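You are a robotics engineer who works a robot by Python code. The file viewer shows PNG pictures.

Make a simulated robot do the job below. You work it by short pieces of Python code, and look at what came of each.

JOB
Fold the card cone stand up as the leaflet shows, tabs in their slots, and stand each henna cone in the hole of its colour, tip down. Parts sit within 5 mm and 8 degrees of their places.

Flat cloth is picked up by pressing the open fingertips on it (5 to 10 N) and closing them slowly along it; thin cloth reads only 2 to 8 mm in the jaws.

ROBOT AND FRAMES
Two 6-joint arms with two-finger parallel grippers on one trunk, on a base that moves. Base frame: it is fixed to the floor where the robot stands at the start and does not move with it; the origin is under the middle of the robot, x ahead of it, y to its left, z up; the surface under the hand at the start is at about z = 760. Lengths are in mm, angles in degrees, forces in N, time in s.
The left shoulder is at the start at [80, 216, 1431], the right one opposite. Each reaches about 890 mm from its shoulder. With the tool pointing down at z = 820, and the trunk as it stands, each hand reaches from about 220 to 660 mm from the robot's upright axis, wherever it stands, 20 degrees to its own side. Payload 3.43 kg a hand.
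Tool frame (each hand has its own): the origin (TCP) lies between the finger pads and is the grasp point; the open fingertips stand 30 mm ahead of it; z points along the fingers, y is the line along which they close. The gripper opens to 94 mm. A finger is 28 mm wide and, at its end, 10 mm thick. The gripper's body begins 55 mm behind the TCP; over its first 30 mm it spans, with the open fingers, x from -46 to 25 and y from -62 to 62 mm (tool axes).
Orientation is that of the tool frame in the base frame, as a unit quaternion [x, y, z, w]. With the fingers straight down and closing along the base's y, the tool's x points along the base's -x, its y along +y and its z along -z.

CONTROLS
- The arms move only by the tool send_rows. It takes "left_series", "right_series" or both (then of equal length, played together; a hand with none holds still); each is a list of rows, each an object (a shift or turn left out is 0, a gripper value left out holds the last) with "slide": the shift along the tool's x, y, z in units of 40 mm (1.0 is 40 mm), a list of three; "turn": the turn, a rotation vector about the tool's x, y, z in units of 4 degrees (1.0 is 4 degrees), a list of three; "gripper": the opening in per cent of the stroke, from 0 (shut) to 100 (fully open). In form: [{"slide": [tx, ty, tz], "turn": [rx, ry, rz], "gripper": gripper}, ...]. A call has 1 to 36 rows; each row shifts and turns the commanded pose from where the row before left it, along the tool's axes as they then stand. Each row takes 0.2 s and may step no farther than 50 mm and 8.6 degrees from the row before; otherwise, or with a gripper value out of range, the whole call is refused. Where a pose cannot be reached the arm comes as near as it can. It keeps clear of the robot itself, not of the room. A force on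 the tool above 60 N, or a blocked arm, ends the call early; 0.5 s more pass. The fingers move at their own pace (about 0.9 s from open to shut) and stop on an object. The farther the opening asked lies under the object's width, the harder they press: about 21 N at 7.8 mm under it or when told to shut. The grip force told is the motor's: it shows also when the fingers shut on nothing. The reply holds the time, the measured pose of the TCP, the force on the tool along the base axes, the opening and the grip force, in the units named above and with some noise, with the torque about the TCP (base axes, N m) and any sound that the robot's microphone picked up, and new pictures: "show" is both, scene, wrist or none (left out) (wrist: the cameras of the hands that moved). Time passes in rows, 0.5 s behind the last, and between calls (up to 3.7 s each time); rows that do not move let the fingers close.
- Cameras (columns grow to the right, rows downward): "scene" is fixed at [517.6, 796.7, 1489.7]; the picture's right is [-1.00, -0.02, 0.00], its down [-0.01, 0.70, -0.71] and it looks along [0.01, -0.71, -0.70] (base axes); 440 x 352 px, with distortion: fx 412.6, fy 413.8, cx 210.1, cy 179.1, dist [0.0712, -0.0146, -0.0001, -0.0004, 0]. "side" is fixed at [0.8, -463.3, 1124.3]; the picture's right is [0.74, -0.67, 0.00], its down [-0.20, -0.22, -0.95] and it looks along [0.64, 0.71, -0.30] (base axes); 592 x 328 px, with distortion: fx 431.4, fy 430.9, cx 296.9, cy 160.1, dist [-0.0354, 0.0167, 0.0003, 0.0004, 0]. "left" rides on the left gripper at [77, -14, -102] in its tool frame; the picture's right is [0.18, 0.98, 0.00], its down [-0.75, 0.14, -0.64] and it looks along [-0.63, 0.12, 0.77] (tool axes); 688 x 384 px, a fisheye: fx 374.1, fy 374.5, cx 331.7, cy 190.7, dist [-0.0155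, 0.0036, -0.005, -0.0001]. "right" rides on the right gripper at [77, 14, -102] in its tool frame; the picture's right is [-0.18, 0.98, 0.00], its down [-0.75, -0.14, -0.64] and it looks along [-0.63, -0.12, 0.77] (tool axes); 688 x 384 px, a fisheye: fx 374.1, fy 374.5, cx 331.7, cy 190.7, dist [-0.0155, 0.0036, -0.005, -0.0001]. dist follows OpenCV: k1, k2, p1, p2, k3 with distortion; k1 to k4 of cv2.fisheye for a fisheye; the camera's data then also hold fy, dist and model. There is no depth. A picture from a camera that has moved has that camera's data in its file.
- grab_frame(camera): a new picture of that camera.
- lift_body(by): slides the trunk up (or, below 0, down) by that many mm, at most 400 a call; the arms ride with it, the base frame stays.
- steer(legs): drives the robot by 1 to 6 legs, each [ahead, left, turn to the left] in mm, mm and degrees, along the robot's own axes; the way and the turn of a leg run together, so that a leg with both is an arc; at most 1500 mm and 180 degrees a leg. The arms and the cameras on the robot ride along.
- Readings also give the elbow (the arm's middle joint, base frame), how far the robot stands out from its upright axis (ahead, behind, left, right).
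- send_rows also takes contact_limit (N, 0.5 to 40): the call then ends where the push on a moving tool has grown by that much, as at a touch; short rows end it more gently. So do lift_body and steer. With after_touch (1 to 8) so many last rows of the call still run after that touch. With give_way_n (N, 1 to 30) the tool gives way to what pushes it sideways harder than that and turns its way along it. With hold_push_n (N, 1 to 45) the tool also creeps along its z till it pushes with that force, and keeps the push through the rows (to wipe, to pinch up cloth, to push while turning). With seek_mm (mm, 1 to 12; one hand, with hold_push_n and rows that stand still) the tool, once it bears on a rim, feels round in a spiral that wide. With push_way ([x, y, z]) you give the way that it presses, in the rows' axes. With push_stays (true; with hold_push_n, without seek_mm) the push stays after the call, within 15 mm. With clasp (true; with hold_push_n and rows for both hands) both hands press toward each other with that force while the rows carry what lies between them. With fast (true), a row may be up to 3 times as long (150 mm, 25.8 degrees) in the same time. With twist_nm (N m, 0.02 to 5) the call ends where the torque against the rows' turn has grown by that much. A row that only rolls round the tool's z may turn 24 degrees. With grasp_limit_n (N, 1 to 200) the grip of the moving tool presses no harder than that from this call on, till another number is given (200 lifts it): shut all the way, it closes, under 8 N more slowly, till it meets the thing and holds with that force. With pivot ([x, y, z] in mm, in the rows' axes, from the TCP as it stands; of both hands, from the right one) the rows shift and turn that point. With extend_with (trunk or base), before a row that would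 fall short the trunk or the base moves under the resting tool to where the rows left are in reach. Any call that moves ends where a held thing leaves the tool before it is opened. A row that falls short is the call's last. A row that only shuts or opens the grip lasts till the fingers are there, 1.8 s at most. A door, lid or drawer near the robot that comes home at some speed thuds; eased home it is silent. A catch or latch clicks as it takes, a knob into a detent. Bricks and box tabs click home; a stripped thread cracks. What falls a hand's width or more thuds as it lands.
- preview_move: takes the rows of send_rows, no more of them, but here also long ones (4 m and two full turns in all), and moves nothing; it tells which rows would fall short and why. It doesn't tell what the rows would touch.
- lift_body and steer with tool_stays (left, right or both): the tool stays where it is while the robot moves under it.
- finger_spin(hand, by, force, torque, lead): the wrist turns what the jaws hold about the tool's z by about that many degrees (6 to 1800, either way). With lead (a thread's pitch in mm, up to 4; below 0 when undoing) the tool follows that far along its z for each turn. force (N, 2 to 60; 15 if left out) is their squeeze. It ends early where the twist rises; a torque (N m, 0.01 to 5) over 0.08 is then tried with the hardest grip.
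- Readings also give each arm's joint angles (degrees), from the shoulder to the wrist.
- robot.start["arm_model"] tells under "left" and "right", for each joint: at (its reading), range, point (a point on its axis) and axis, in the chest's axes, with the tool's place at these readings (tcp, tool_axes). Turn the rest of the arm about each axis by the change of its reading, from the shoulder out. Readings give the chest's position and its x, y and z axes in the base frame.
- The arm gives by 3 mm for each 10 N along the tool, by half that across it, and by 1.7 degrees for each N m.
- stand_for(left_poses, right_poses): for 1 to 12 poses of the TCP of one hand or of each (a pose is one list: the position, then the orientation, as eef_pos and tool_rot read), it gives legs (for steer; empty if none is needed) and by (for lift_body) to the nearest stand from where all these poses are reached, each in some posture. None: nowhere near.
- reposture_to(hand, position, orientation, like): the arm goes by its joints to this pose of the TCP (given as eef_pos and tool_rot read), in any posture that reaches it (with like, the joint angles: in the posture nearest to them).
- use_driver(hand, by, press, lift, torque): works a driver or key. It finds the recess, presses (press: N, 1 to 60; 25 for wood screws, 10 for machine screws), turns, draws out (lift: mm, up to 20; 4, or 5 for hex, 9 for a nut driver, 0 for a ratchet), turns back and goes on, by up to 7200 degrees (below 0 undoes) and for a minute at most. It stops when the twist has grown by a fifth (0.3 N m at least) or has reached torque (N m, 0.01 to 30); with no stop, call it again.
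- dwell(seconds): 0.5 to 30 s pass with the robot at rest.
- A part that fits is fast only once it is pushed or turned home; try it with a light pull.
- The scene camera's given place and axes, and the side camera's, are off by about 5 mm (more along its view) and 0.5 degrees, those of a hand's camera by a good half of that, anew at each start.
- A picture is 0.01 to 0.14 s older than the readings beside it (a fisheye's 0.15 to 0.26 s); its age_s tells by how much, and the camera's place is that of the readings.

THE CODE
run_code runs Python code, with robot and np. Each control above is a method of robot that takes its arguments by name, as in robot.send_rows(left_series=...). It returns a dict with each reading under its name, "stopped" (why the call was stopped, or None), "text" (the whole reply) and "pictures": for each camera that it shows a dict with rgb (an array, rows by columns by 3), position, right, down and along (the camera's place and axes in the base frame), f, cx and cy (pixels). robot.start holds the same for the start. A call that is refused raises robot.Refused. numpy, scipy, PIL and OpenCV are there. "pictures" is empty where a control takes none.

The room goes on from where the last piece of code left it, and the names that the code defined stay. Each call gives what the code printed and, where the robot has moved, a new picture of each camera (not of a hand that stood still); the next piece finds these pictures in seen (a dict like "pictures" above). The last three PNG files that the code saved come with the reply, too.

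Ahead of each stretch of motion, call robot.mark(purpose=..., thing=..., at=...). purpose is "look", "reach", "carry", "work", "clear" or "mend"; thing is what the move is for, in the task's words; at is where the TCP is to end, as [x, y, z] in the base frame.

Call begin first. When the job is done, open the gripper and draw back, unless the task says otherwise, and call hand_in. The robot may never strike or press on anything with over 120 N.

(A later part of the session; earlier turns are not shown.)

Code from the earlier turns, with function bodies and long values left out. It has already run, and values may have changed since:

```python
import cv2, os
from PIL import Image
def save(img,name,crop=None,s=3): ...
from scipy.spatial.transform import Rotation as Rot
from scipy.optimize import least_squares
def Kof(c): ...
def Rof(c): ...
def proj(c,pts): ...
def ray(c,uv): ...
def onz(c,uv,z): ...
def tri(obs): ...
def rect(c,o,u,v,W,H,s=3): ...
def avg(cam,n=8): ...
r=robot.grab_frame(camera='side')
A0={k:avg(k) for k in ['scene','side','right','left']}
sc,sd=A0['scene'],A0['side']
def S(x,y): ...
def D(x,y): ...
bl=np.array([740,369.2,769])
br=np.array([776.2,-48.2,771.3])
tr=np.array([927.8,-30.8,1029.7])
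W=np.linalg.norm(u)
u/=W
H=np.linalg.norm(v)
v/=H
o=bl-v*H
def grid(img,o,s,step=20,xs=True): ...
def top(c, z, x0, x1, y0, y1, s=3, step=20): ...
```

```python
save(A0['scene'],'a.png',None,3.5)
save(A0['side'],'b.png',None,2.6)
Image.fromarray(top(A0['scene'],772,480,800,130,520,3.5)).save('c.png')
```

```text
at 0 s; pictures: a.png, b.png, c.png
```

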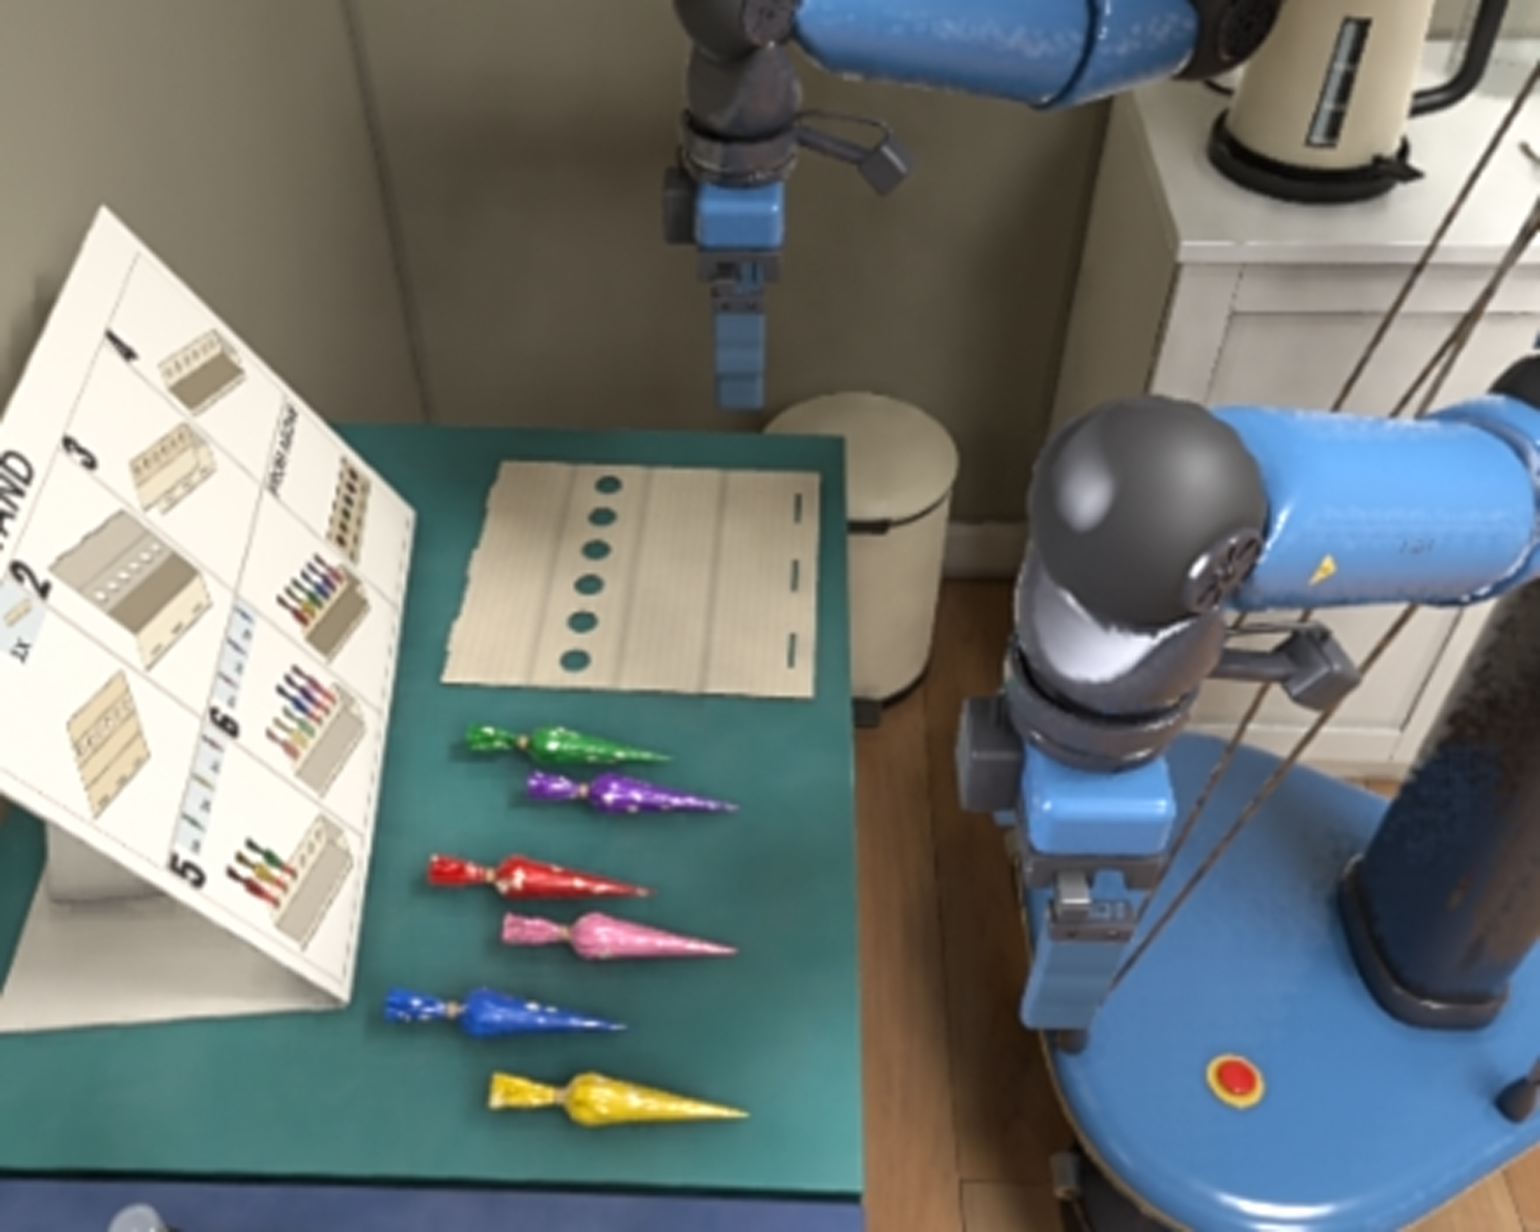

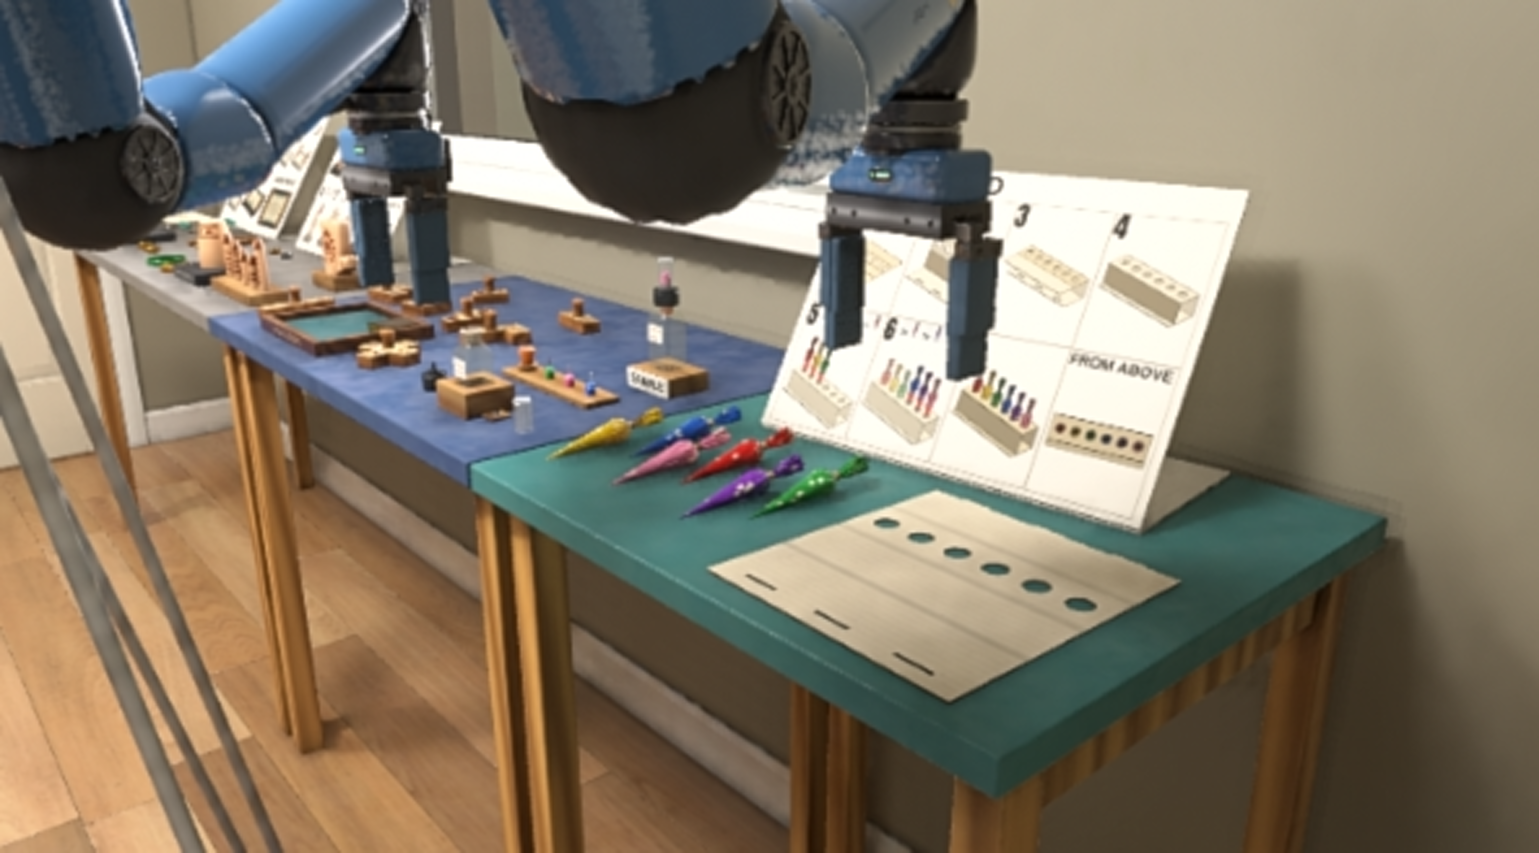

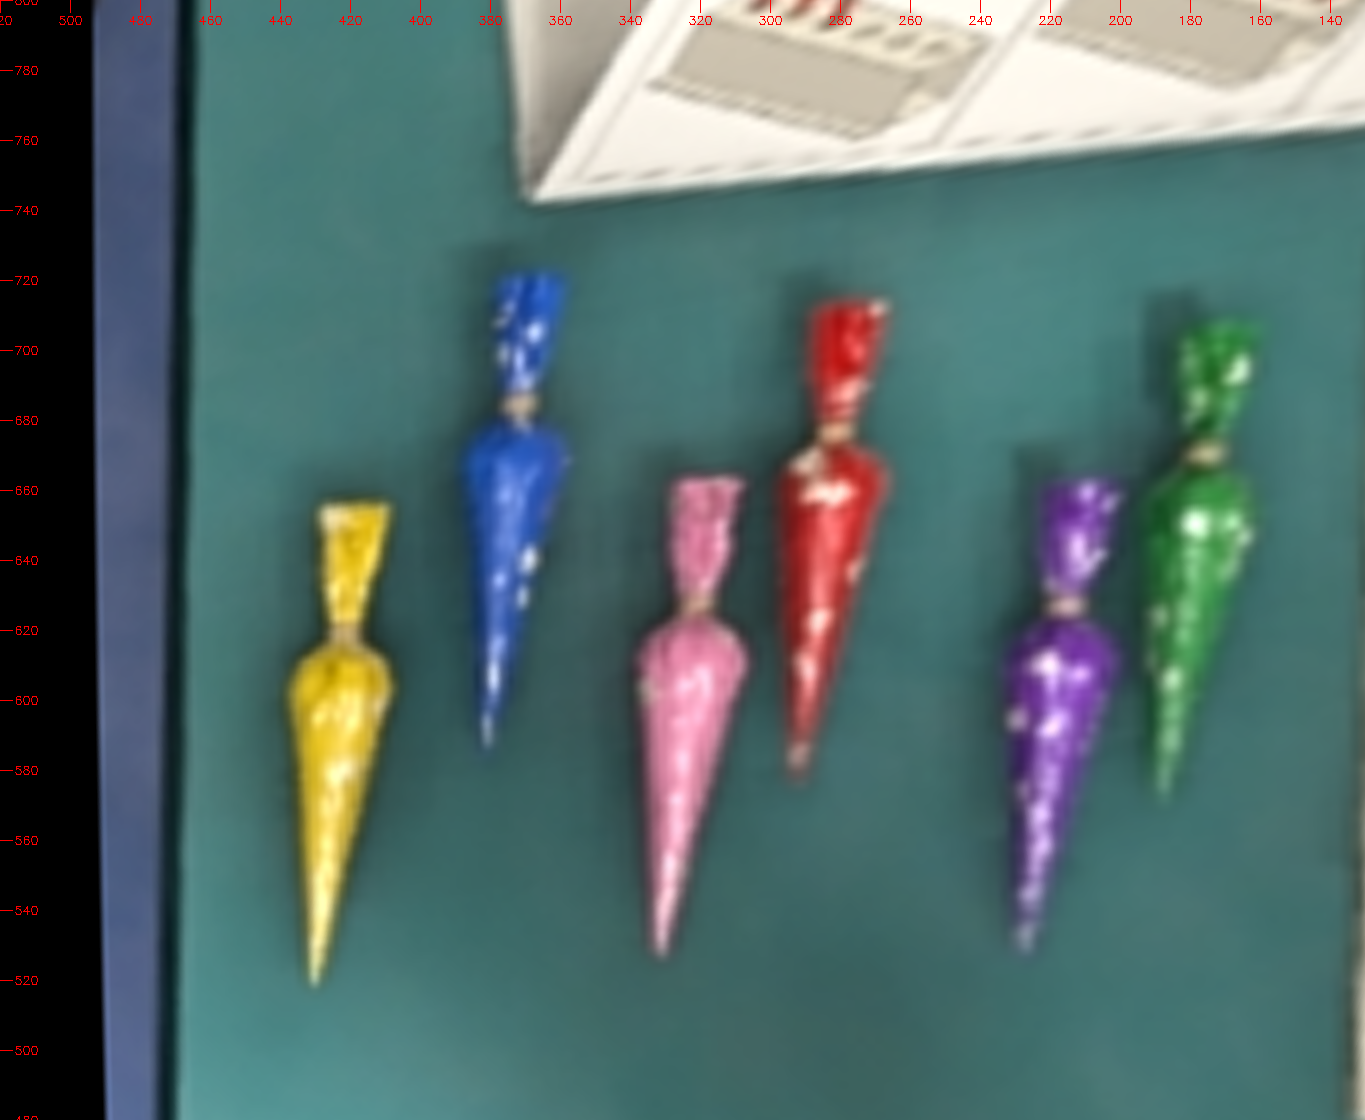

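```python
sc=A0['scene']
def s35(x,y): return ((x+.5)/3.5-.5,(y+.5)/3.5-.5)
print('wall',onz(sc,[s35(980,578)],0),'cab front',onz(sc,[s35(1400,778)],0),'bin base',onz(sc,[s35(870,725),s35(925,680)],0))
for z in (700,750,800,850,900): print(z,onz(sc,[s35(1178,245),s35(1135,90),s35(1310,195)],z).ravel())
for z in (300,400,450): print('bin',z,onz(sc,[s35(865,523),s35(865,393),s35(958,460)],z).ravel())
for z in (200,250,300): print('base',z,onz(sc,[s35(1020,850),s35(1060,1080),s35(1190,735),s35(1270,1215)],z).ravel())
def d26(x,y): return ((x+.5)/2.6-.5,(y+.5)/2.6-.5)
print('table corners',onz(A0['side'],[d26(1001,756),d26(1386,519),d26(472,464)],760), onz(sc,[s35(845,436),s35(345,424),s35(860,1188)],760))
save(A0['left'],'a.png',(0,40,400,330),4)
save(A0['right'],'b.png',(180,0,688,260),3)
```

```text
wall [[ 179.89 -833.25    0.  ]] cab front [[-329.3  -454.91    0.  ]] bin base [[ 360.63 -531.55    0.  ]
 [ 278.85 -618.21    0.  ]]
700 [  81.28 -587.67  700.     64.3  -953.12  700.    -80.79 -692.89  700.  ]
750 [ 108.91 -500.02  750.     93.   -842.33  750.    -42.9  -598.58  750.  ]
800 [ 136.53 -412.37  800.    121.7  -731.54  800.     -5.02 -504.26  800.  ]
850 [ 164.16 -324.72  850.    150.4  -620.75  850.     32.87 -409.95  850.  ]
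900 [ 191.78 -237.06  900.    179.1  -509.96  900.     70.76 -315.64  900.  ]
bin 300 [ 383.01 -605.12  300.    371.17 -885.04  300.    254.23 -735.82  300.  ]
bin 400 [ 394.32 -487.29  400.    383.48 -743.68  400.    276.37 -607.01  400.  ]
bin 450 [ 399.98 -428.37  450.    389.63 -673.    450.    287.44 -542.6   450.  ]
base 200 [ 225.82 -174.05  200.    221.14   96.17  200.      6.67 -345.99  200.     54.25  218.86  200.  ]
base 250 [ 237.13 -136.41  250.    232.63  123.33  250.     26.48 -301.69  250.     72.21  241.26  250.  ]
base 300 [ 248.45  -98.78  300.    244.13  150.49  300.     46.29 -257.39  300.     90.17  263.67  300.  ]
table corners [[ 450.37 -153.12  760.  ]
 [ 965.9  -165.4   760.  ]
 [ 460.57  474.58  760.  ]] [[ 446.95 -173.8   760.  ]
 [ 864.05 -180.52  760.  ]
 [ 460.9   462.42  760.  ]]
at 0 s; pictures: a.png, b.png
```

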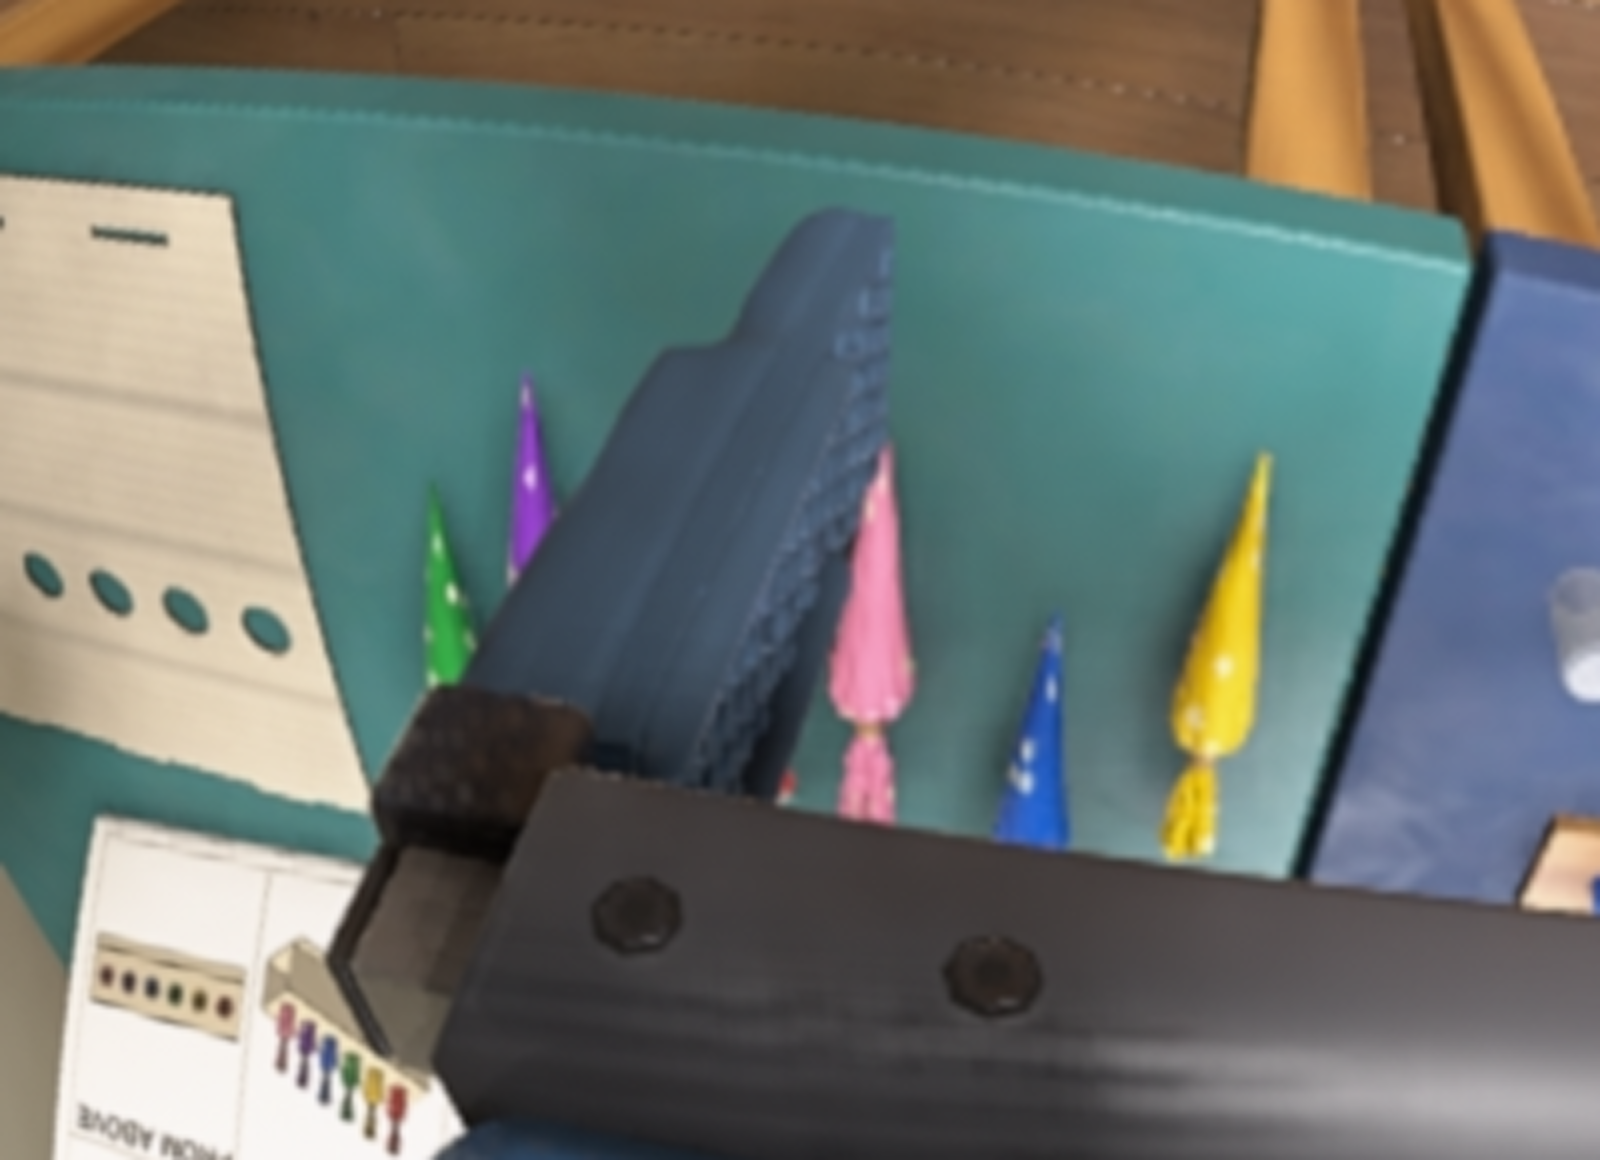

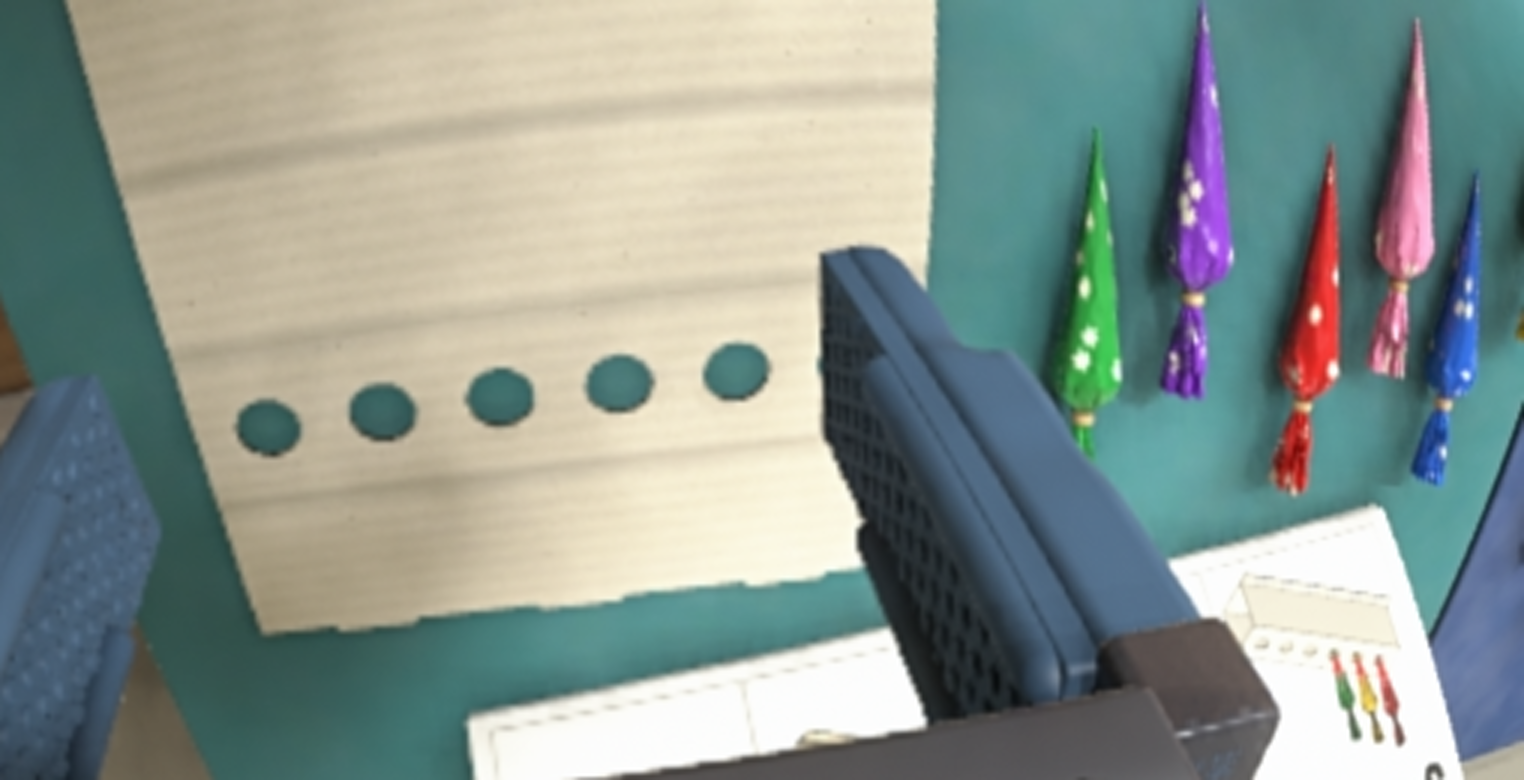

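```python
def L4(x,y): return ((x+.5)/4-.5,(y+.5)/4-.5+40)
def R3(x,y): return ((x+.5)/3-.5+180,(y+.5)/3-.5)
obs={
'h1':{'scene':S(657,554),'side':D(563,605),'left':L4(266,630)},
'h2':{'scene':S(665,510),'side':D(616,627),'left':L4(186,610),'right':R3(736,371)},
'h3':{'scene':S(673,467),'side':D(672,650),'left':L4(112,592),'right':R3(620,383)},
'h4':{'scene':S(681,428),'side':D(731,675),'left':L4(44,574),'right':R3(501,397)},
'h5':{'scene':S(688,390),'side':D(795,701),'right':R3(383,411)},
'h6':{'scene':S(695,354),'side':D(862,729),'right':R3(269,427)},
'cnl':{'scene':S(931,597),'side':D(289,675),'left':L4(231,196)},
'cnr':{'scene':S(937,341),'side':D(661,880)},
'cfl':{'scene':S(504,579),'side':D(640,555)},
'cfr':{'scene':S(575,327),'side':D(1018,692),'right':R3(263,634)},
's1':{'scene':S(905,543),'side':D(371,696),'left':L4(130,236)},
's2':{'scene':S(909,457),'side':D(480,754)},
's3':{'scene':S(912,380),'side':D(605,821)},
'lbl':{'scene':S(398,946),'side':D(371,450),'right':R3(1380,505)},
'lbr':{'scene':S(476,385),'side':D(952,617),'right':R3(468,716),'left':L4(96,815)},
'ltr':{'scene':S(118,36),'side':D(1121,92)},
'tg':{'scene':S(773,667),'side':D(355,596),'right':R3(1096,126),'left':L4(433,482)},
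'tv':{'scene':S(848,724),'side':D(246,597),'right':R3(1203,-2),'left':L4(527,373)},
'tr':{'scene':S(751,821),'side':D(248,543),'right':R3(1332,143)},
'tp':{'scene':S(845,886),'side':D(141,546),'right':R3(1417,16)},
'tb':{'scene':S(719,974),'side':D(174,502),'right':R3(1477,170),'left':L4(1058,615)},
'ty':{'scene':S(858,1074),'side':D(41,506),'left':L4(1266,452)},
'bg':{'scene':S(597,648),'right':R3(1084,419)},
'bv':{'scene':S(667,704),'right':R3(1193,299)},
'br':{'scene':S(559,800),'right':R3(1303,406)},
'bp':{'scene':S(645,865),'right':R3(1401,287),'left':L4(869,730)},
'bb':{'scene':S(516,954),'right':R3(1444,404)},
'by':{'scene':S(641,1053),'left':L4(1204,762)},
'tnl':{'scene':s35(860,1188),'side':d26(472,464),'left':L4(1466,270)},
'tnr':{'scene':s35(845,436),'side':d26(1001,756)},
}
cams=['scene','side','right','left']
def adj(c,p):
    c=dict(c); Rm=Rot.from_rotvec(np.radians(p[3:6])).as_matrix()
    c['position']=c['position']+p[:3]
    for k in('right','down','along'): c[k]=Rm@c[k]
    return c
names=list(obs)
X0=np.array([tri([(A0[k],uv) for k,uv in obs[n].items()])[0] for n in names])
flat=[i for i,n in enumerate(names) if n[0] in 'hcs']
# right hand's fingertips in the fixed cameras
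pr=np.array(robot.start['right_eef_pos']); pl=np.array(robot.start['left_eef_pos'])
fix=[('scene',pr+[0,57,-30],S(848,266)),('side',pr+[-14,-55,-30],D(672,384)),('side',pr+[-14,47,-30],D(486,337)),('scene',pl+[0,55,-30],s35(1062,1028))]
def res(x):
    cs={k:adj(A0[k],x[6*i:6*i+6]) for i,k in enumerate(cams)}
    X=x[25:].reshape(-1,3); r=[]
    for i,k in enumerate(cams):
        s=(5,.5) if i<2 else (2.5,.3)
        r+=list(x[6*i:6*i+3]/s[0])+list(x[6*i+3:6*i+6]/s[1])
    for j,n in enumerate(names):
        for k,uv in obs[n].items(): r+=list((proj(cs[k],X[j])[0]-uv)/(.3 if n[0] in 'hs' else .6))
    r+=list((X[flat,2]-x[24])/.3); r.append((x[24]-762)/3)
    for k,p,uv in fix: r+=list((proj(cs[k],p)[0]-uv)/1.2)
    return np.array(r)
sol=least_squares(res,np.r_[np.zeros(24),762,X0.ravel()],loss='soft_l1')
x=sol.x; print(x[:24].reshape(4,6),x[24],np.sqrt(np.mean(sol.fun**2)),sol.fun[-8:])
PT={n:p for n,p in zip(names,x[25:].reshape(-1,3))}
for n in names: print(n,PT[n])
CORR={k:x[6*i:6*i+6] for i,k in enumerate(cams)}
```

```text
[[ 2.67 -6.44 -2.07  0.72  0.05 -0.14]
 [ 0.41 -0.41 -1.79 -0.01 -0.01 -0.17]
 [ 2.16  0.41 -5.05 -0.16  0.05 -0.28]
 [-2.38  0.13  1.33 -0.09  0.03  0.16]] 761.8745632848486 0.43678543617807014 [-0.8  -0.03 -0.37  0.54 -0.37  0.45 -0.3  -0.51]
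h1 [643.44 104.11 761.96]
h2 [642.08  66.26 761.85]
h3 [640.56  28.64 761.9 ]
h4 [639.02  -9.25 761.85]
h5 [637.31 -47.22 761.86]
h6 [635.78 -85.02 761.89]
cnl [479.42 136.15 761.84]
cnr [ 469.66 -103.64  761.83]
cfl [732.33 125.88 761.85]
cfr [ 723.41 -113.9   761.89]
s1 [494.03  91.58 761.86]
s2 [490.47  15.36 761.9 ]
s3 [487.39 -60.05 761.89]
lbl [743.18 370.38 764.04]
lbr [778.98 -45.96 764.31]
ltr [ 928.25  -32.11 1023.  ]
tg [569.64 190.2  760.5 ]
tv [526.66 229.58 760.94]
tr [576.09 293.48 760.83]
tp [526.24 331.67 761.05]
tb [585.36 381.92 760.26]
ty [519.8  430.47 761.4 ]
bg [669.44 188.43 774.77]
bv [626.46 227.35 774.28]
br [675.78 291.46 774.82]
bp [626.56 330.57 775.52]
bb [683.53 379.89 774.73]
by [618.44 428.98 776.01]
tnl [461.65 468.09 759.36]
tnr [ 449.77 -155.92  759.37]
at 0 s; pictures: none, as the robot has not moved
```

```python
AM=robot.start['arm_model']
def fk(hand,q,allp=False):
    m=AM[hand]; T=np.eye(4); pts=[]
    for i in range(7):
        p=np.array(m['point'][i]); pts.append(T[:3,:3]@p+T[:3,3])
        a=np.array(m['axis'][i])
        if np.linalg.norm(a)<.5: continue
        Rm=Rot.from_rotvec(a/np.linalg.norm(a)*np.radians(q[i]-m['at'][i])).as_matrix()
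        G=np.eye(4);G[:3,:3]=Rm;G[:3,3]=p-Rm@p;T=T@G
    p=T[:3,:3]@np.array(m['tcp'])+T[:3,3]; Rm=T[:3,:3]@np.array(m['tool_axes']).T
    return (p,Rm,np.array(pts)) if allp else (p,Rm)
IDX=[0,1,3,4,5,6]
def ik(hand,p,Rm,q0,chest=(0,0,1430),yaw=0):
    Rc=Rot.from_euler('z',yaw,degrees=True).as_matrix()
    p=Rc.T@(np.array(p)-np.array(chest)); Rm=Rc.T@Rm
    q=np.array(q0,float); m=AM[hand]
    for it in range(40):
        T=np.eye(4); Z=[];O=[]
        for i in IDX:
            pp=np.array(m['point'][i]); a=np.array(m['axis'][i]); a=a/np.linalg.norm(a)
            O.append(T[:3,:3]@pp+T[:3,3]); Z.append(T[:3,:3]@a)
            Rr=cv2.Rodrigues(a*np.radians(q[i]-m['at'][i]))[0]
            G=np.eye(4);G[:3,:3]=Rr;G[:3,3]=pp-Rr@pp;T=T@G
        pc=T[:3,:3]@np.array(m['tcp'])+T[:3,3]; Rr=T[:3,:3]@np.array(m['tool_axes']).T
        e=np.r_[p-pc,200*cv2.Rodrigues(Rm@Rr.T)[0].ravel()]
        if np.linalg.norm(e)<.05: break
        Z=np.array(Z);O=np.array(O); J=np.r_[np.cross(Z,pc-O).T,200*Z.T]
        dq=np.degrees(J.T@np.linalg.solve(J@J.T+25*np.eye(6),e)); dq*=min(1,20/np.abs(dq).max())
        q[IDX]+=dq
    return q,np.linalg.norm(e)
def margin(hand,q):
    rg=np.array(AM[hand]['range'])[IDX]; qq=np.array(q)[IDX]
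    return np.minimum(qq-rg[:,0],rg[:,1]-qq)
def frame(z,x):
    z=np.array(z,float);z/=np.linalg.norm(z);x=np.array(x,float);x=x-z*(x@z);x/=np.linalg.norm(x)
    return np.c_[x,np.cross(z,x),z]
yawc=np.radians(-2.32); U=np.array([np.cos(yawc),np.sin(yawc),0]); V=np.array([-np.sin(yawc),np.cos(yawc),0]); Z=np.array([0,0,1.])
HC=np.mean([PT['h%d'%i] for i in range(1,7)],0)
cr=adj(A0['right'],CORR['right']); cl=adj(A0['left'],CORR['left']); csc=adj(A0['scene'],CORR['scene']); csd=adj(A0['side'],CORR['side'])
import matplotlib; matplotlib.use('Agg'); import matplotlib.pyplot as plt
fig,ax=plt.subplots(4,1,figsize=(16,12))
for a,c in zip(ax,(cr,cl,csc,csd)):
    im=rect(c,HC-175*U+125*V,U,-V,280,250,4).astype(float)[...,0]
    uu=np.arange(im.shape[1])/4-175
    for v0,v1 in ((-10,10),(30,50),(66,86)):
        a.plot(uu,im[int((125-v1)*4):int((125-v0)*4)].mean(0))
    a.set_xticks(np.arange(-170,105,10));a.grid()
plt.tight_layout();plt.savefig('a.png',dpi=90)
```

```text
Traceback (most recent call last):
  File "code8", line 40, in <module>
    import matplotlib; matplotlib.use('Agg'); import matplotlib.pyplot as plt
    ^^^^^^^^^^^^^^^^^
ModuleNotFoundError: No module named 'matplotlib'
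at 0 s; pictures: none, as the robot has not moved
```

```python
from scipy.ndimage import gaussian_filter1d as gf
for nm,c in zip('right left scene side'.split(),(cr,cl,csc,csd)):
    im=rect(c,HC-175*U+125*V,U,-V,280,250,4).astype(float)[...,0]
    uu=np.arange(im.shape[1])/4-175
    def prof(v0,v1): return im[int((125-v1)*4):int((125-v0)*4)].mean(0)
    p=prof(-70,70) if nm!='left' else prof(0,100)
    out=[]
    for u0 in (-90,-30,30):
        m=np.abs(uu-u0)<9; y=p[m]; y=np.linspace(y[:8].mean(),y[-8:].mean(),len(y))-y; y=np.maximum(y-.3*y.max(),0)
        out.append((uu[m]*y).sum()/y.sum())
    def edge(p,u0,w=5):
        g=np.abs(np.gradient(p)); m=np.abs(uu-u0)<w; y=np.maximum(g[m]-.4*g[m].max(),0); return (uu[m]*y).sum()/max(y.sum(),1e-9)
    vs=76 if nm=='left' else 0
    ps=prof(vs-10,vs+10); m=np.abs(uu+149.5)<6; y=np.maximum(ps[m].max()*.97-ps[m],0)
    print(nm,'creases',np.round(out,1),'near',round(edge(prof(20,60),-165),1),'slot',np.round([(uu[m]*y).sum()/max(y.sum(),1e-9),y.sum()/4/max(ps[m].max()-50,1)],1),'far',round(edge(prof(25,50),88),1),'tab',round(edge(prof(vs-10,vs+10),90),1))
Image.fromarray(rect(cl,HC-175*U+130*V,-V,U,110,60,12)).save('a.png')
Image.fromarray(rect(cr,HC+60*U+30*V,-V,U,160,50,9)).save('b.png')

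def Ry(deg): return Rot.from_rotvec(-V*np.radians(deg)).as_matrix()   # + folds U toward Z
def p4pose(C1,a1,a2,a3,g=30):
    d=lambda a: Ry(a)@U
    return C1+60*d(a1)+60*d(a1+a2)+g*d(a1+a2+a3), a1+a2+a3
C1=HC-90*U-1.2*Z
path=[(a,0,0) for a in range(0,90,15)]+[(90,a,0) for a in range(0,90,15)]+[(90,90,a) for a in range(0,91,15)]
for bx,by in ((0,0),(100,0),(100,-70)):
  for cz in (1350,1250,1150,1050):
    for sx in (1,-1):
        q=np.array([10,30,0,70,70,-100,0.]); Q=[];E=[]
        for k,a in enumerate(path):
            p,th=p4pose(C1-V*(120+80),*a)
            q,e=ik('right',p,frame(V,sx*Ry(th)@U),q,(bx,by,cz))
            if k==0: q[6]=(q[6]+180)%360-180
            Q.append(q.copy());E.append(e)
        Q=np.array(Q); print(bx,by,cz,sx,'err %.0f'%max(E),Q.min(0)[IDX].round(),Q.max(0)[IDX].round())
```

```text
right creases [-89.8 -30.1  30.3] near 0.0 slot [0. 0.] far 89.0 tab 91.3
left creases [-89.6 -30.1  30.1] near -164.9 slot [-148.8    3. ] far 89.0 tab 91.4
scene creases [-89.5 -29.9  30.2] near -164.9 slot [-149.    3.] far 88.5 tab 91.2
side creases [-90.1 -30.3  29.7] near -165.3 slot [-149.3    3. ] far 88.3 tab 90.5
0 0 1350 1 err 173 [  17.   27.  -33.   69. -107. -134.] [ 25.  59.  26.  82. -99. 159.]
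0 0 1350 -1 err 167 [  17.   27.  -33.   69. -107. -313.] [ 25.  60.  30.  83. -99. -29.]
0 0 1250 1 err 117 [  17.   50.  -57.   68. -103. -157.] [ 25.  78.   5.  82. -96. 145.]
0 0 1250 -1 err 110 [  17.    8.   30.   83. -113. -287.] [  25.   42.   82.   92. -102.  -23.]
0 0 1150 1 err 59 [  17.   46.  -73.   68. -104. -162.] [ 25.  94.  26.  86. -95. 161.]
0 0 1150 -1 err 56 [  17.   44.  -73.   68. -104. -342.] [ 25.  94.  30.  86. -95. -17.]
0 0 1050 1 err 10 [  17.   68.  -85.   68. -103. -162.] [ 25. 108.  -6.  84. -96. 151.]
0 0 1050 -1 err 10 [  17.   11.   30.   88. -110. -247.] [  25.   53.  110.  104. -104.   -9.]
100 0 1350 1 err 117 [  20.   34.  -54.   60. -105. -162.] [ 33.  64.  17.  78. -93. 141.]
100 0 1350 -1 err 108 [  20.   28.  -54.   60. -106. -342.] [ 33.  64.  30.  80. -93. -34.]
100 0 1250 1 err 47 [  20.   45.  -74.   59. -104. -173.] [ 33.  81.   5.  79. -90. 138.]
100 0 1250 -1 err 41 [  20.   34.  -74.   59. -105. -353.] [ 33.  81.  30.  81. -90. -28.]
100 0 1150 1 err 0 [  20.   -6.   42.   86. -120.  -82.] [  33.   34.  115.  103. -107.  166.]
100 0 1150 -1 err 0 [  20.   -6.   42.   86. -120. -262.] [  33.   34.  115.  103. -107.  -14.]
100 0 1050 1 err 0 [  20.   -2.   67.   92. -116. -422.] [  33.   30.  127.  110. -106. -172.]
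100 0 1050 -1 err 0 [  20.   -2.   67.   92. -116. -242.] [  33.   30.  127.  110. -106.    8.]
100 -70 1350 1 err 100 [  13.   -6.   23.   81. -108. -123.] [ 21.  33.  84.  88. -98. 144.]
100 -70 1350 -1 err 93 [  13.   -6.   30.   81. -108. -303.] [ 21.  30.  84.  88. -97. -34.]
100 -70 1250 1 err 33 [  13.  -11.   15.   84. -109. -101.] [ 21.  39. 104.  93. -98. 144.]
100 -70 1250 -1 err 26 [  13.  -11.   23.   85. -109. -281.] [ 21.  38. 104.  93. -99. -28.]
100 -70 1150 1 err 0 [  13.  -11.   51.   88. -108.  -82.] [  21.   29.  120.   98. -100.  170.]
100 -70 1150 -1 err 0 [  13.  -11.   51.   88. -108. -262.] [  21.   29.  120.   98. -100.  -10.]
100 -70 1050 1 err 0 [  13.   -7.   73.   92. -106. -423.] [  21.   27.  132.  102.  -99. -170.]
100 -70 1050 -1 err 0 [  13.   -7.   73.   92. -106. -243.] [ 21.  27. 132. 102. -99.  10.]
at 0 s; pictures: a.png, b.png
```

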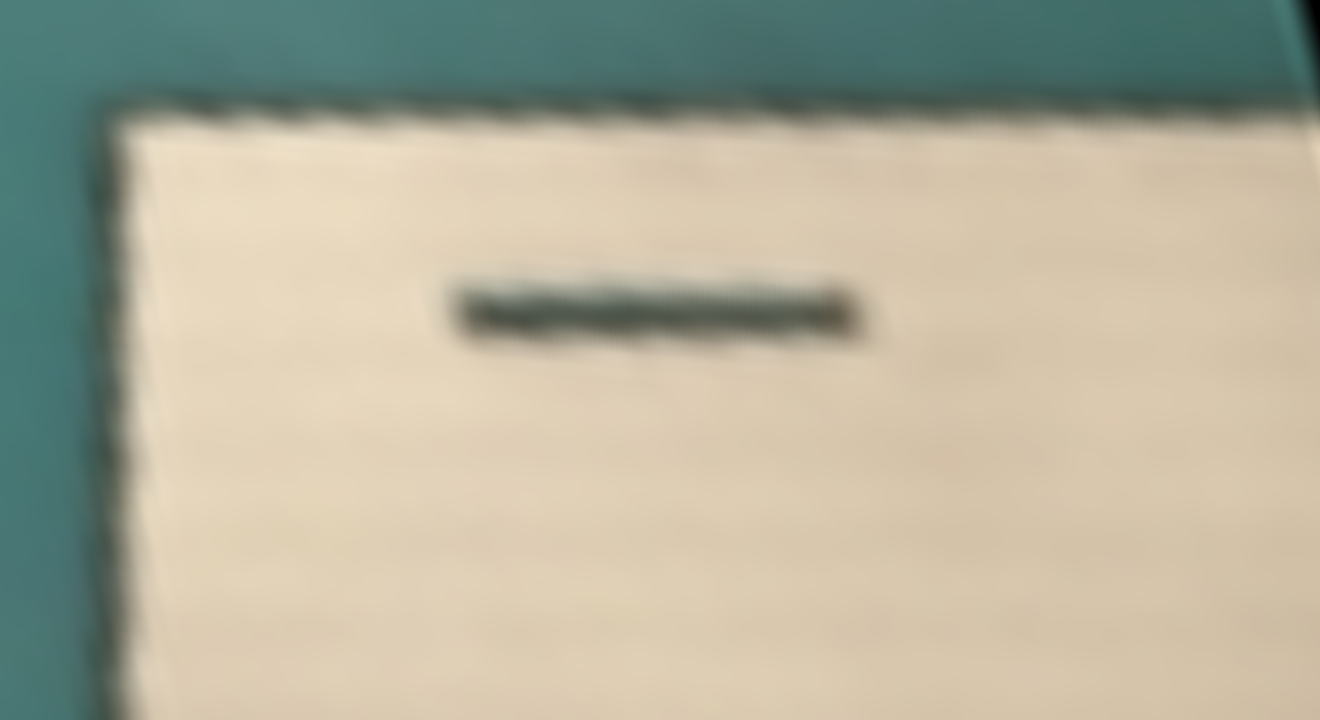

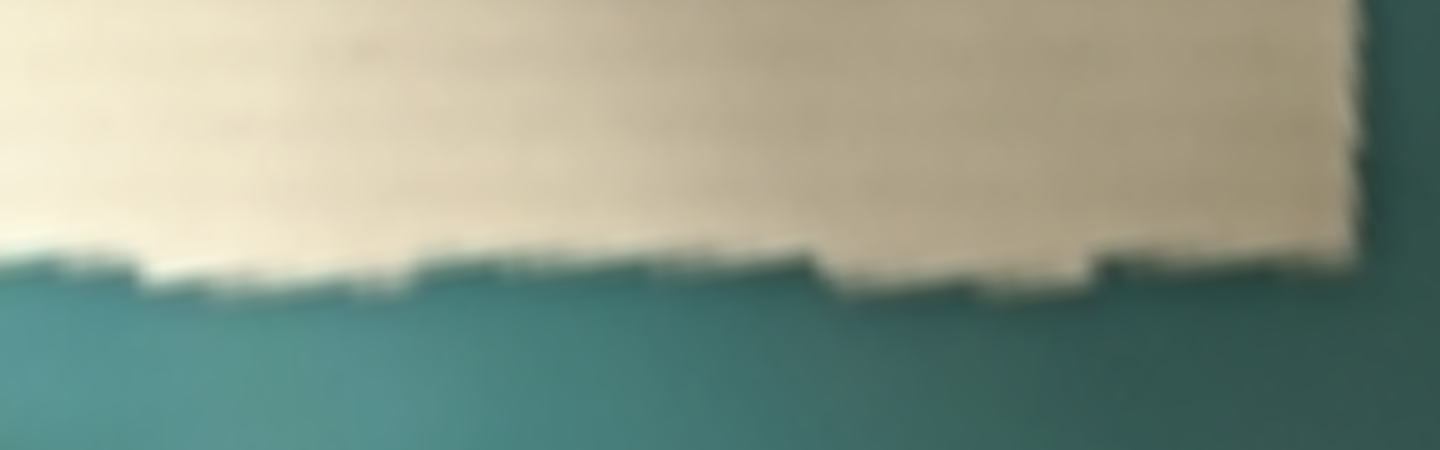

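```python
def ikm(hand,p,Rm,q0,chest,yaw=0):
    q=np.array(q0,float); q[4]=np.clip(q[4],-10,30) if False else q[4]
    return ik(hand,p,Rm,q,chest,yaw)
aL=np.radians(47); RL=frame(-V*np.sin(aL)-Z*np.cos(aL),-U)
def lpose(shift,d=14,h=0): return HC-120*U+(120-d-shift)*V+h*Z-RL@np.array([0,9,29.])
cones={'red':('tr','br'),'yellow':('ty','by'),'green':('tg','bg'),'blue':('tb','bb'),'purple':('tv','bv'),'pink':('tp','bp')}
def pickpose(n,s=118,lam=15):
    t,b=PT[cones[n][0]],PT[cones[n][1]]; a=(b-t)/np.linalg.norm(b-t); h=np.r_[a[:2],0]/np.linalg.norm(a[:2])
    z=-Z*np.cos(np.radians(lam))-h*np.sin(np.radians(lam)); return t+s*a-z*14,frame(z,-h)
for bx,by,yw in ((100,-40,0),(120,-40,0),(120,-70,0),(120,0,0),(120,-40,10),(120,-60,10)):
  for cz in (1230,1200,1170):
    ch=(bx,by,cz)
    q=np.array([20,30,0,60,90,-100,150.]); Q=[];E=[]
    for k,a in enumerate(path):
        p,th=p4pose(C1-V*(120+80),*a)
        q,e=ik('right',p,frame(V,Ry(th)@U),q,ch,yw); Q.append(q.copy());E.append(e)
    Q=np.array(Q); print(bx,by,yw,cz,'R err %.0f'%max(E),Q.min(0)[IDX].round(),Q.max(0)[IDX].round(),end=' ')
    ql,e=ik('left',lpose(80),RL,[10,0,0,100,-40,-100,0],ch,yw); print('L',ql[IDX].round(),round(e),end=' ')
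    o=[]
    for n in ('green','blue','yellow'):
        qq,e=ik('left',*pickpose(n),[10,30,0,60,0,-100,0],ch,yw); o.append((round(e),round(qq[3]),round(qq[5])))
    print(o)
```

```text
100 -40 0 1230 R err 23 [  16.   -9.   20.   83. -114.  -98.] [  27.   39.  106.   95. -102.  148.] L [   5.   -0.  108.   49. -107.    8.] 0 [(0, 65, -117), (0, 43, -106), (0, 62, -114)]
100 -40 0 1200 R err 0 [  16.  -10.   18.   83. -114.  -92.] [  27.   41.  111.   97. -102.  152.] L [   5.    1.  112.   51. -111.   13.] 0 [(0, 69, -122), (0, 49, -111), (0, 67, -119)]
100 -40 0 1170 R err 0 [  16.  -10.   40.   86. -114.  -86.] [  27.   33.  115.   99. -103.  163.] L [   5.    2.  116.   53. -114.   17.] 0 [(0, 73, -126), (0, 54, -116), (0, 70, -123)]
120 -40 0 1230 R err 5 [  16.  -12.   24.   83. -116.  -98.] [  28.   36.  109.   95. -102.  149.] L [   5.   -3.  111.   49. -107.    8.] 0 [(0, 72, -119), (0, 53, -110), (0, 69, -116)]
120 -40 0 1200 R err 0 [  16.  -12.   37.   85. -116.  -92.] [  28.   32.  113.   97. -103.  158.] L [   5.   -2.  115.   51. -111.   13.] 0 [(0, 76, -124), (0, 58, -115), (0, 72, -121)]
120 -40 0 1170 R err 0 [  16.  -13.   49.   87. -116.  -86.] [  28.   28.  118.   99. -104.  167.] L [   5.   -1.  119.   53. -114.   18.] 0 [(0, 79, -129), (0, 62, -120), (0, 76, -126)]
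120 -70 0 1230 R err 0 [  13.  -14.   19.   84. -110.  -97.] [ 23.  38. 110.  94. -99. 149.] L [  10.   -3.  111.   50. -111.    5.] 0 [(0, 71, -119), (0, 48, -107), (0, 64, -114)]
120 -70 0 1200 R err 0 [  13.  -15.   41.   86. -110.  -92.] [  23.   29.  115.   96. -100.  160.] L [  10.   -2.  115.   52. -115.   10.] 0 [(0, 75, -124), (0, 53, -113), (0, 68, -119)]
120 -70 0 1170 R err 0 [  13.  -15.   52.   88. -110.  -86.] [  23.   26.  120.   97. -100.  168.] L [  10.   -0.  119.   54. -118.   14.] 0 [(0, 78, -129), (0, 57, -118), (0, 71, -123)]
120 0 0 1230 R err 19 [  21.   -9.   20.   80. -123.  -98.] [  35.   38.  106.   97. -106.  147.] L [  -2.   -4.  111.   48. -102.   13.] 0 [(0, 72, -119), (0, 58, -113), (0, 74, -119)]
120 0 0 1200 R err 0 [  21.   -9.   28.   82. -123.  -92.] [  35.   37.  110.  100. -106.  153.] L [  -2.   -2.  116.   50. -106.   17.] 0 [(0, 75, -124), (0, 63, -118), (0, 78, -124)]
120 0 0 1170 R err 0 [  21.   -9.   44.   85. -122.  -85.] [  35.   31.  115.  102. -108.  164.] L [  -2.   -1.  120.   51. -110.   22.] 0 [(0, 79, -129), (0, 66, -122), (0, 81, -128)]
120 -40 10 1230 R err 0 [  30.  -15.   38.   83. -123.  -98.] [  46.   28.  112.   97. -106.  154.] L [  -7.    2.  105.   49. -105.    9.] 0 [(0, 58, -114), (0, 33, -101), (0, 58, -112)]
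120 -40 10 1200 R err 0 [  30.  -16.   51.   85. -123.  -92.] [  46.   24.  117.  100. -107.  163.] L [  -7.    4.  109.   50. -109.   14.] 0 [(0, 63, -119), (0, 41, -108), (0, 62, -117)]
120 -40 10 1170 R err 0 [  30.  -16.   60.   87. -123.  -86.] [  46.   21.  122.  102. -107.  171.] L [  -7.    5.  113.   52. -112.   18.] 0 [(0, 66, -123), (0, 47, -113), (0, 66, -121)]
120 -60 10 1230 R err 0 [  27.  -17.   41.   84. -120.  -98.] [  42.   26.  113.   96. -104.  156.] L [  -4.    3.  104.   49. -108.    7.] 0 [(0, 58, -114), (0, 27, -98), (0, 54, -110)]
120 -60 10 1200 R err 0 [  27.  -18.   53.   86. -120.  -92.] [  42.   22.  118.   98. -104.  165.] L [  -4.    4.  109.   51. -111.   12.] 0 [(0, 63, -119), (0, 37, -105), (0, 59, -115)]
120 -60 10 1170 R err 0 [  27.  -18.   62.   88. -119.  -86.] [  42.   20.  123.  101. -105.  172.] L [  -4.    5.  112.   53. -114.   16.] 0 [(0, 66, -123), (0, 43, -111), (0, 63, -120)]
at 0 s; pictures: none, as the robot has not moved
```

```python
ST=dict(robot.start)
def upd(r,show=True):
    for k,v in r.items():
        if k not in('pictures',): ST[k]=v
    if show: print(r['text'])
    return r
def pose(h): return np.array(ST[h+'_eef_pos'],float),Rot.from_quat(ST[h+'_tool_rot']).as_matrix()
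def rows_from(p0,R0,poses,grips=None):
    rows=[]
    for i,(p,Rm) in enumerate(poses):
        row={'slide':[float(a) for a in R0.T@(p-p0)/40],'turn':[float(a) for a in np.degrees(Rot.from_matrix(R0.T@Rm).as_rotvec())/4]}
        if grips is not None and grips[i] is not None: row['gripper']=float(grips[i])
        rows.append(row); p0,R0=p,Rm
    return rows
def ease(n,k=.6):
    t=np.arange(1,n+1)/n; return (1-k)*t+k*(3*t*t-2*t**3)
def slerp(R0,R1,t): return R0@Rot.from_rotvec(Rot.from_matrix(R0.T@R1).as_rotvec()*t).as_matrix()
def line(p0,R0,p1,R1,n,k=.6): return [(p0+(p1-p0)*t,slerp(R0,R1,t)) for t in ease(n,k)]
def maxstep(rows): return max(np.linalg.norm(r['slide'])*40 for r in rows),max(np.linalg.norm(r['turn'])*4 for r in rows)
def chest(): 
    ax=np.array(ST['chest axes']); return np.array(ST['chest position']),np.degrees(np.arctan2(ax[0][1],ax[0][0]))
def track(h,poses,q=None,ch=None):
    c,yw=chest(); c=c if ch is None else ch
    q=np.array(ST[h+'_joint angles'],float) if q is None else q; Q=[];E=[]
    for p,Rm in poses:
        q,e=ik(h,p,Rm,q,c,yw); Q.append(q.copy());E.append(e)
    return np.array(Q),np.array(E)
robot.mark(purpose='reach',thing='card cone stand',at=[652,-63,970])
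r=upd(robot.steer(legs=[[120,-62,0]]))
```

```text
t: 2.2
left_eef_pos: [507.1, 359.5, 970.3]
left_tool_rot: [0.0, 1.0, 0.001, 0.0]
left_wrist_force: [0.7, 0.1, -0.4]
left_wrist_torque: [-0.01, 0.0, -0.02]
left_opening: 94.2
left_grip_force: 0.0
left_joint angles: [33.7, 5.1, 0.0, 110.2, 0.0, -115.2, -33.7]
left_elbow: [255.9, 193.5, 1072.5]
right_eef_pos: [648.2, -65.1, 971.0]
right_tool_rot: [0.0, 1.0, 0.0, -0.001]
right_wrist_force: [-0.6, -0.4, -0.8]
right_wrist_torque: [-0.04, 0.03, 0.01]
right_opening: 94.1
right_grip_force: 0.1
right_joint angles: [-25.2, 24.6, 0.0, 82.8, 0.0, -107.4, 25.2]
right_elbow: [364.8, -201.1, 1120.1]
trunk travel left (down, up): [-762.0, 78.0]
robot x, y, heading: [113.2, -61.9, -0.2]
stands out: [584.0, 396.0, 484.0, 363.0]
chest position: [118.3, -63.1, 1431.4]
chest axes: [[1.0, -0.0002, -0.0016], [0.0002, 1.0, 0.0004], [0.0016, -0.0004, 1.0]]
at 2 s; pictures: scene, right, left, side
```

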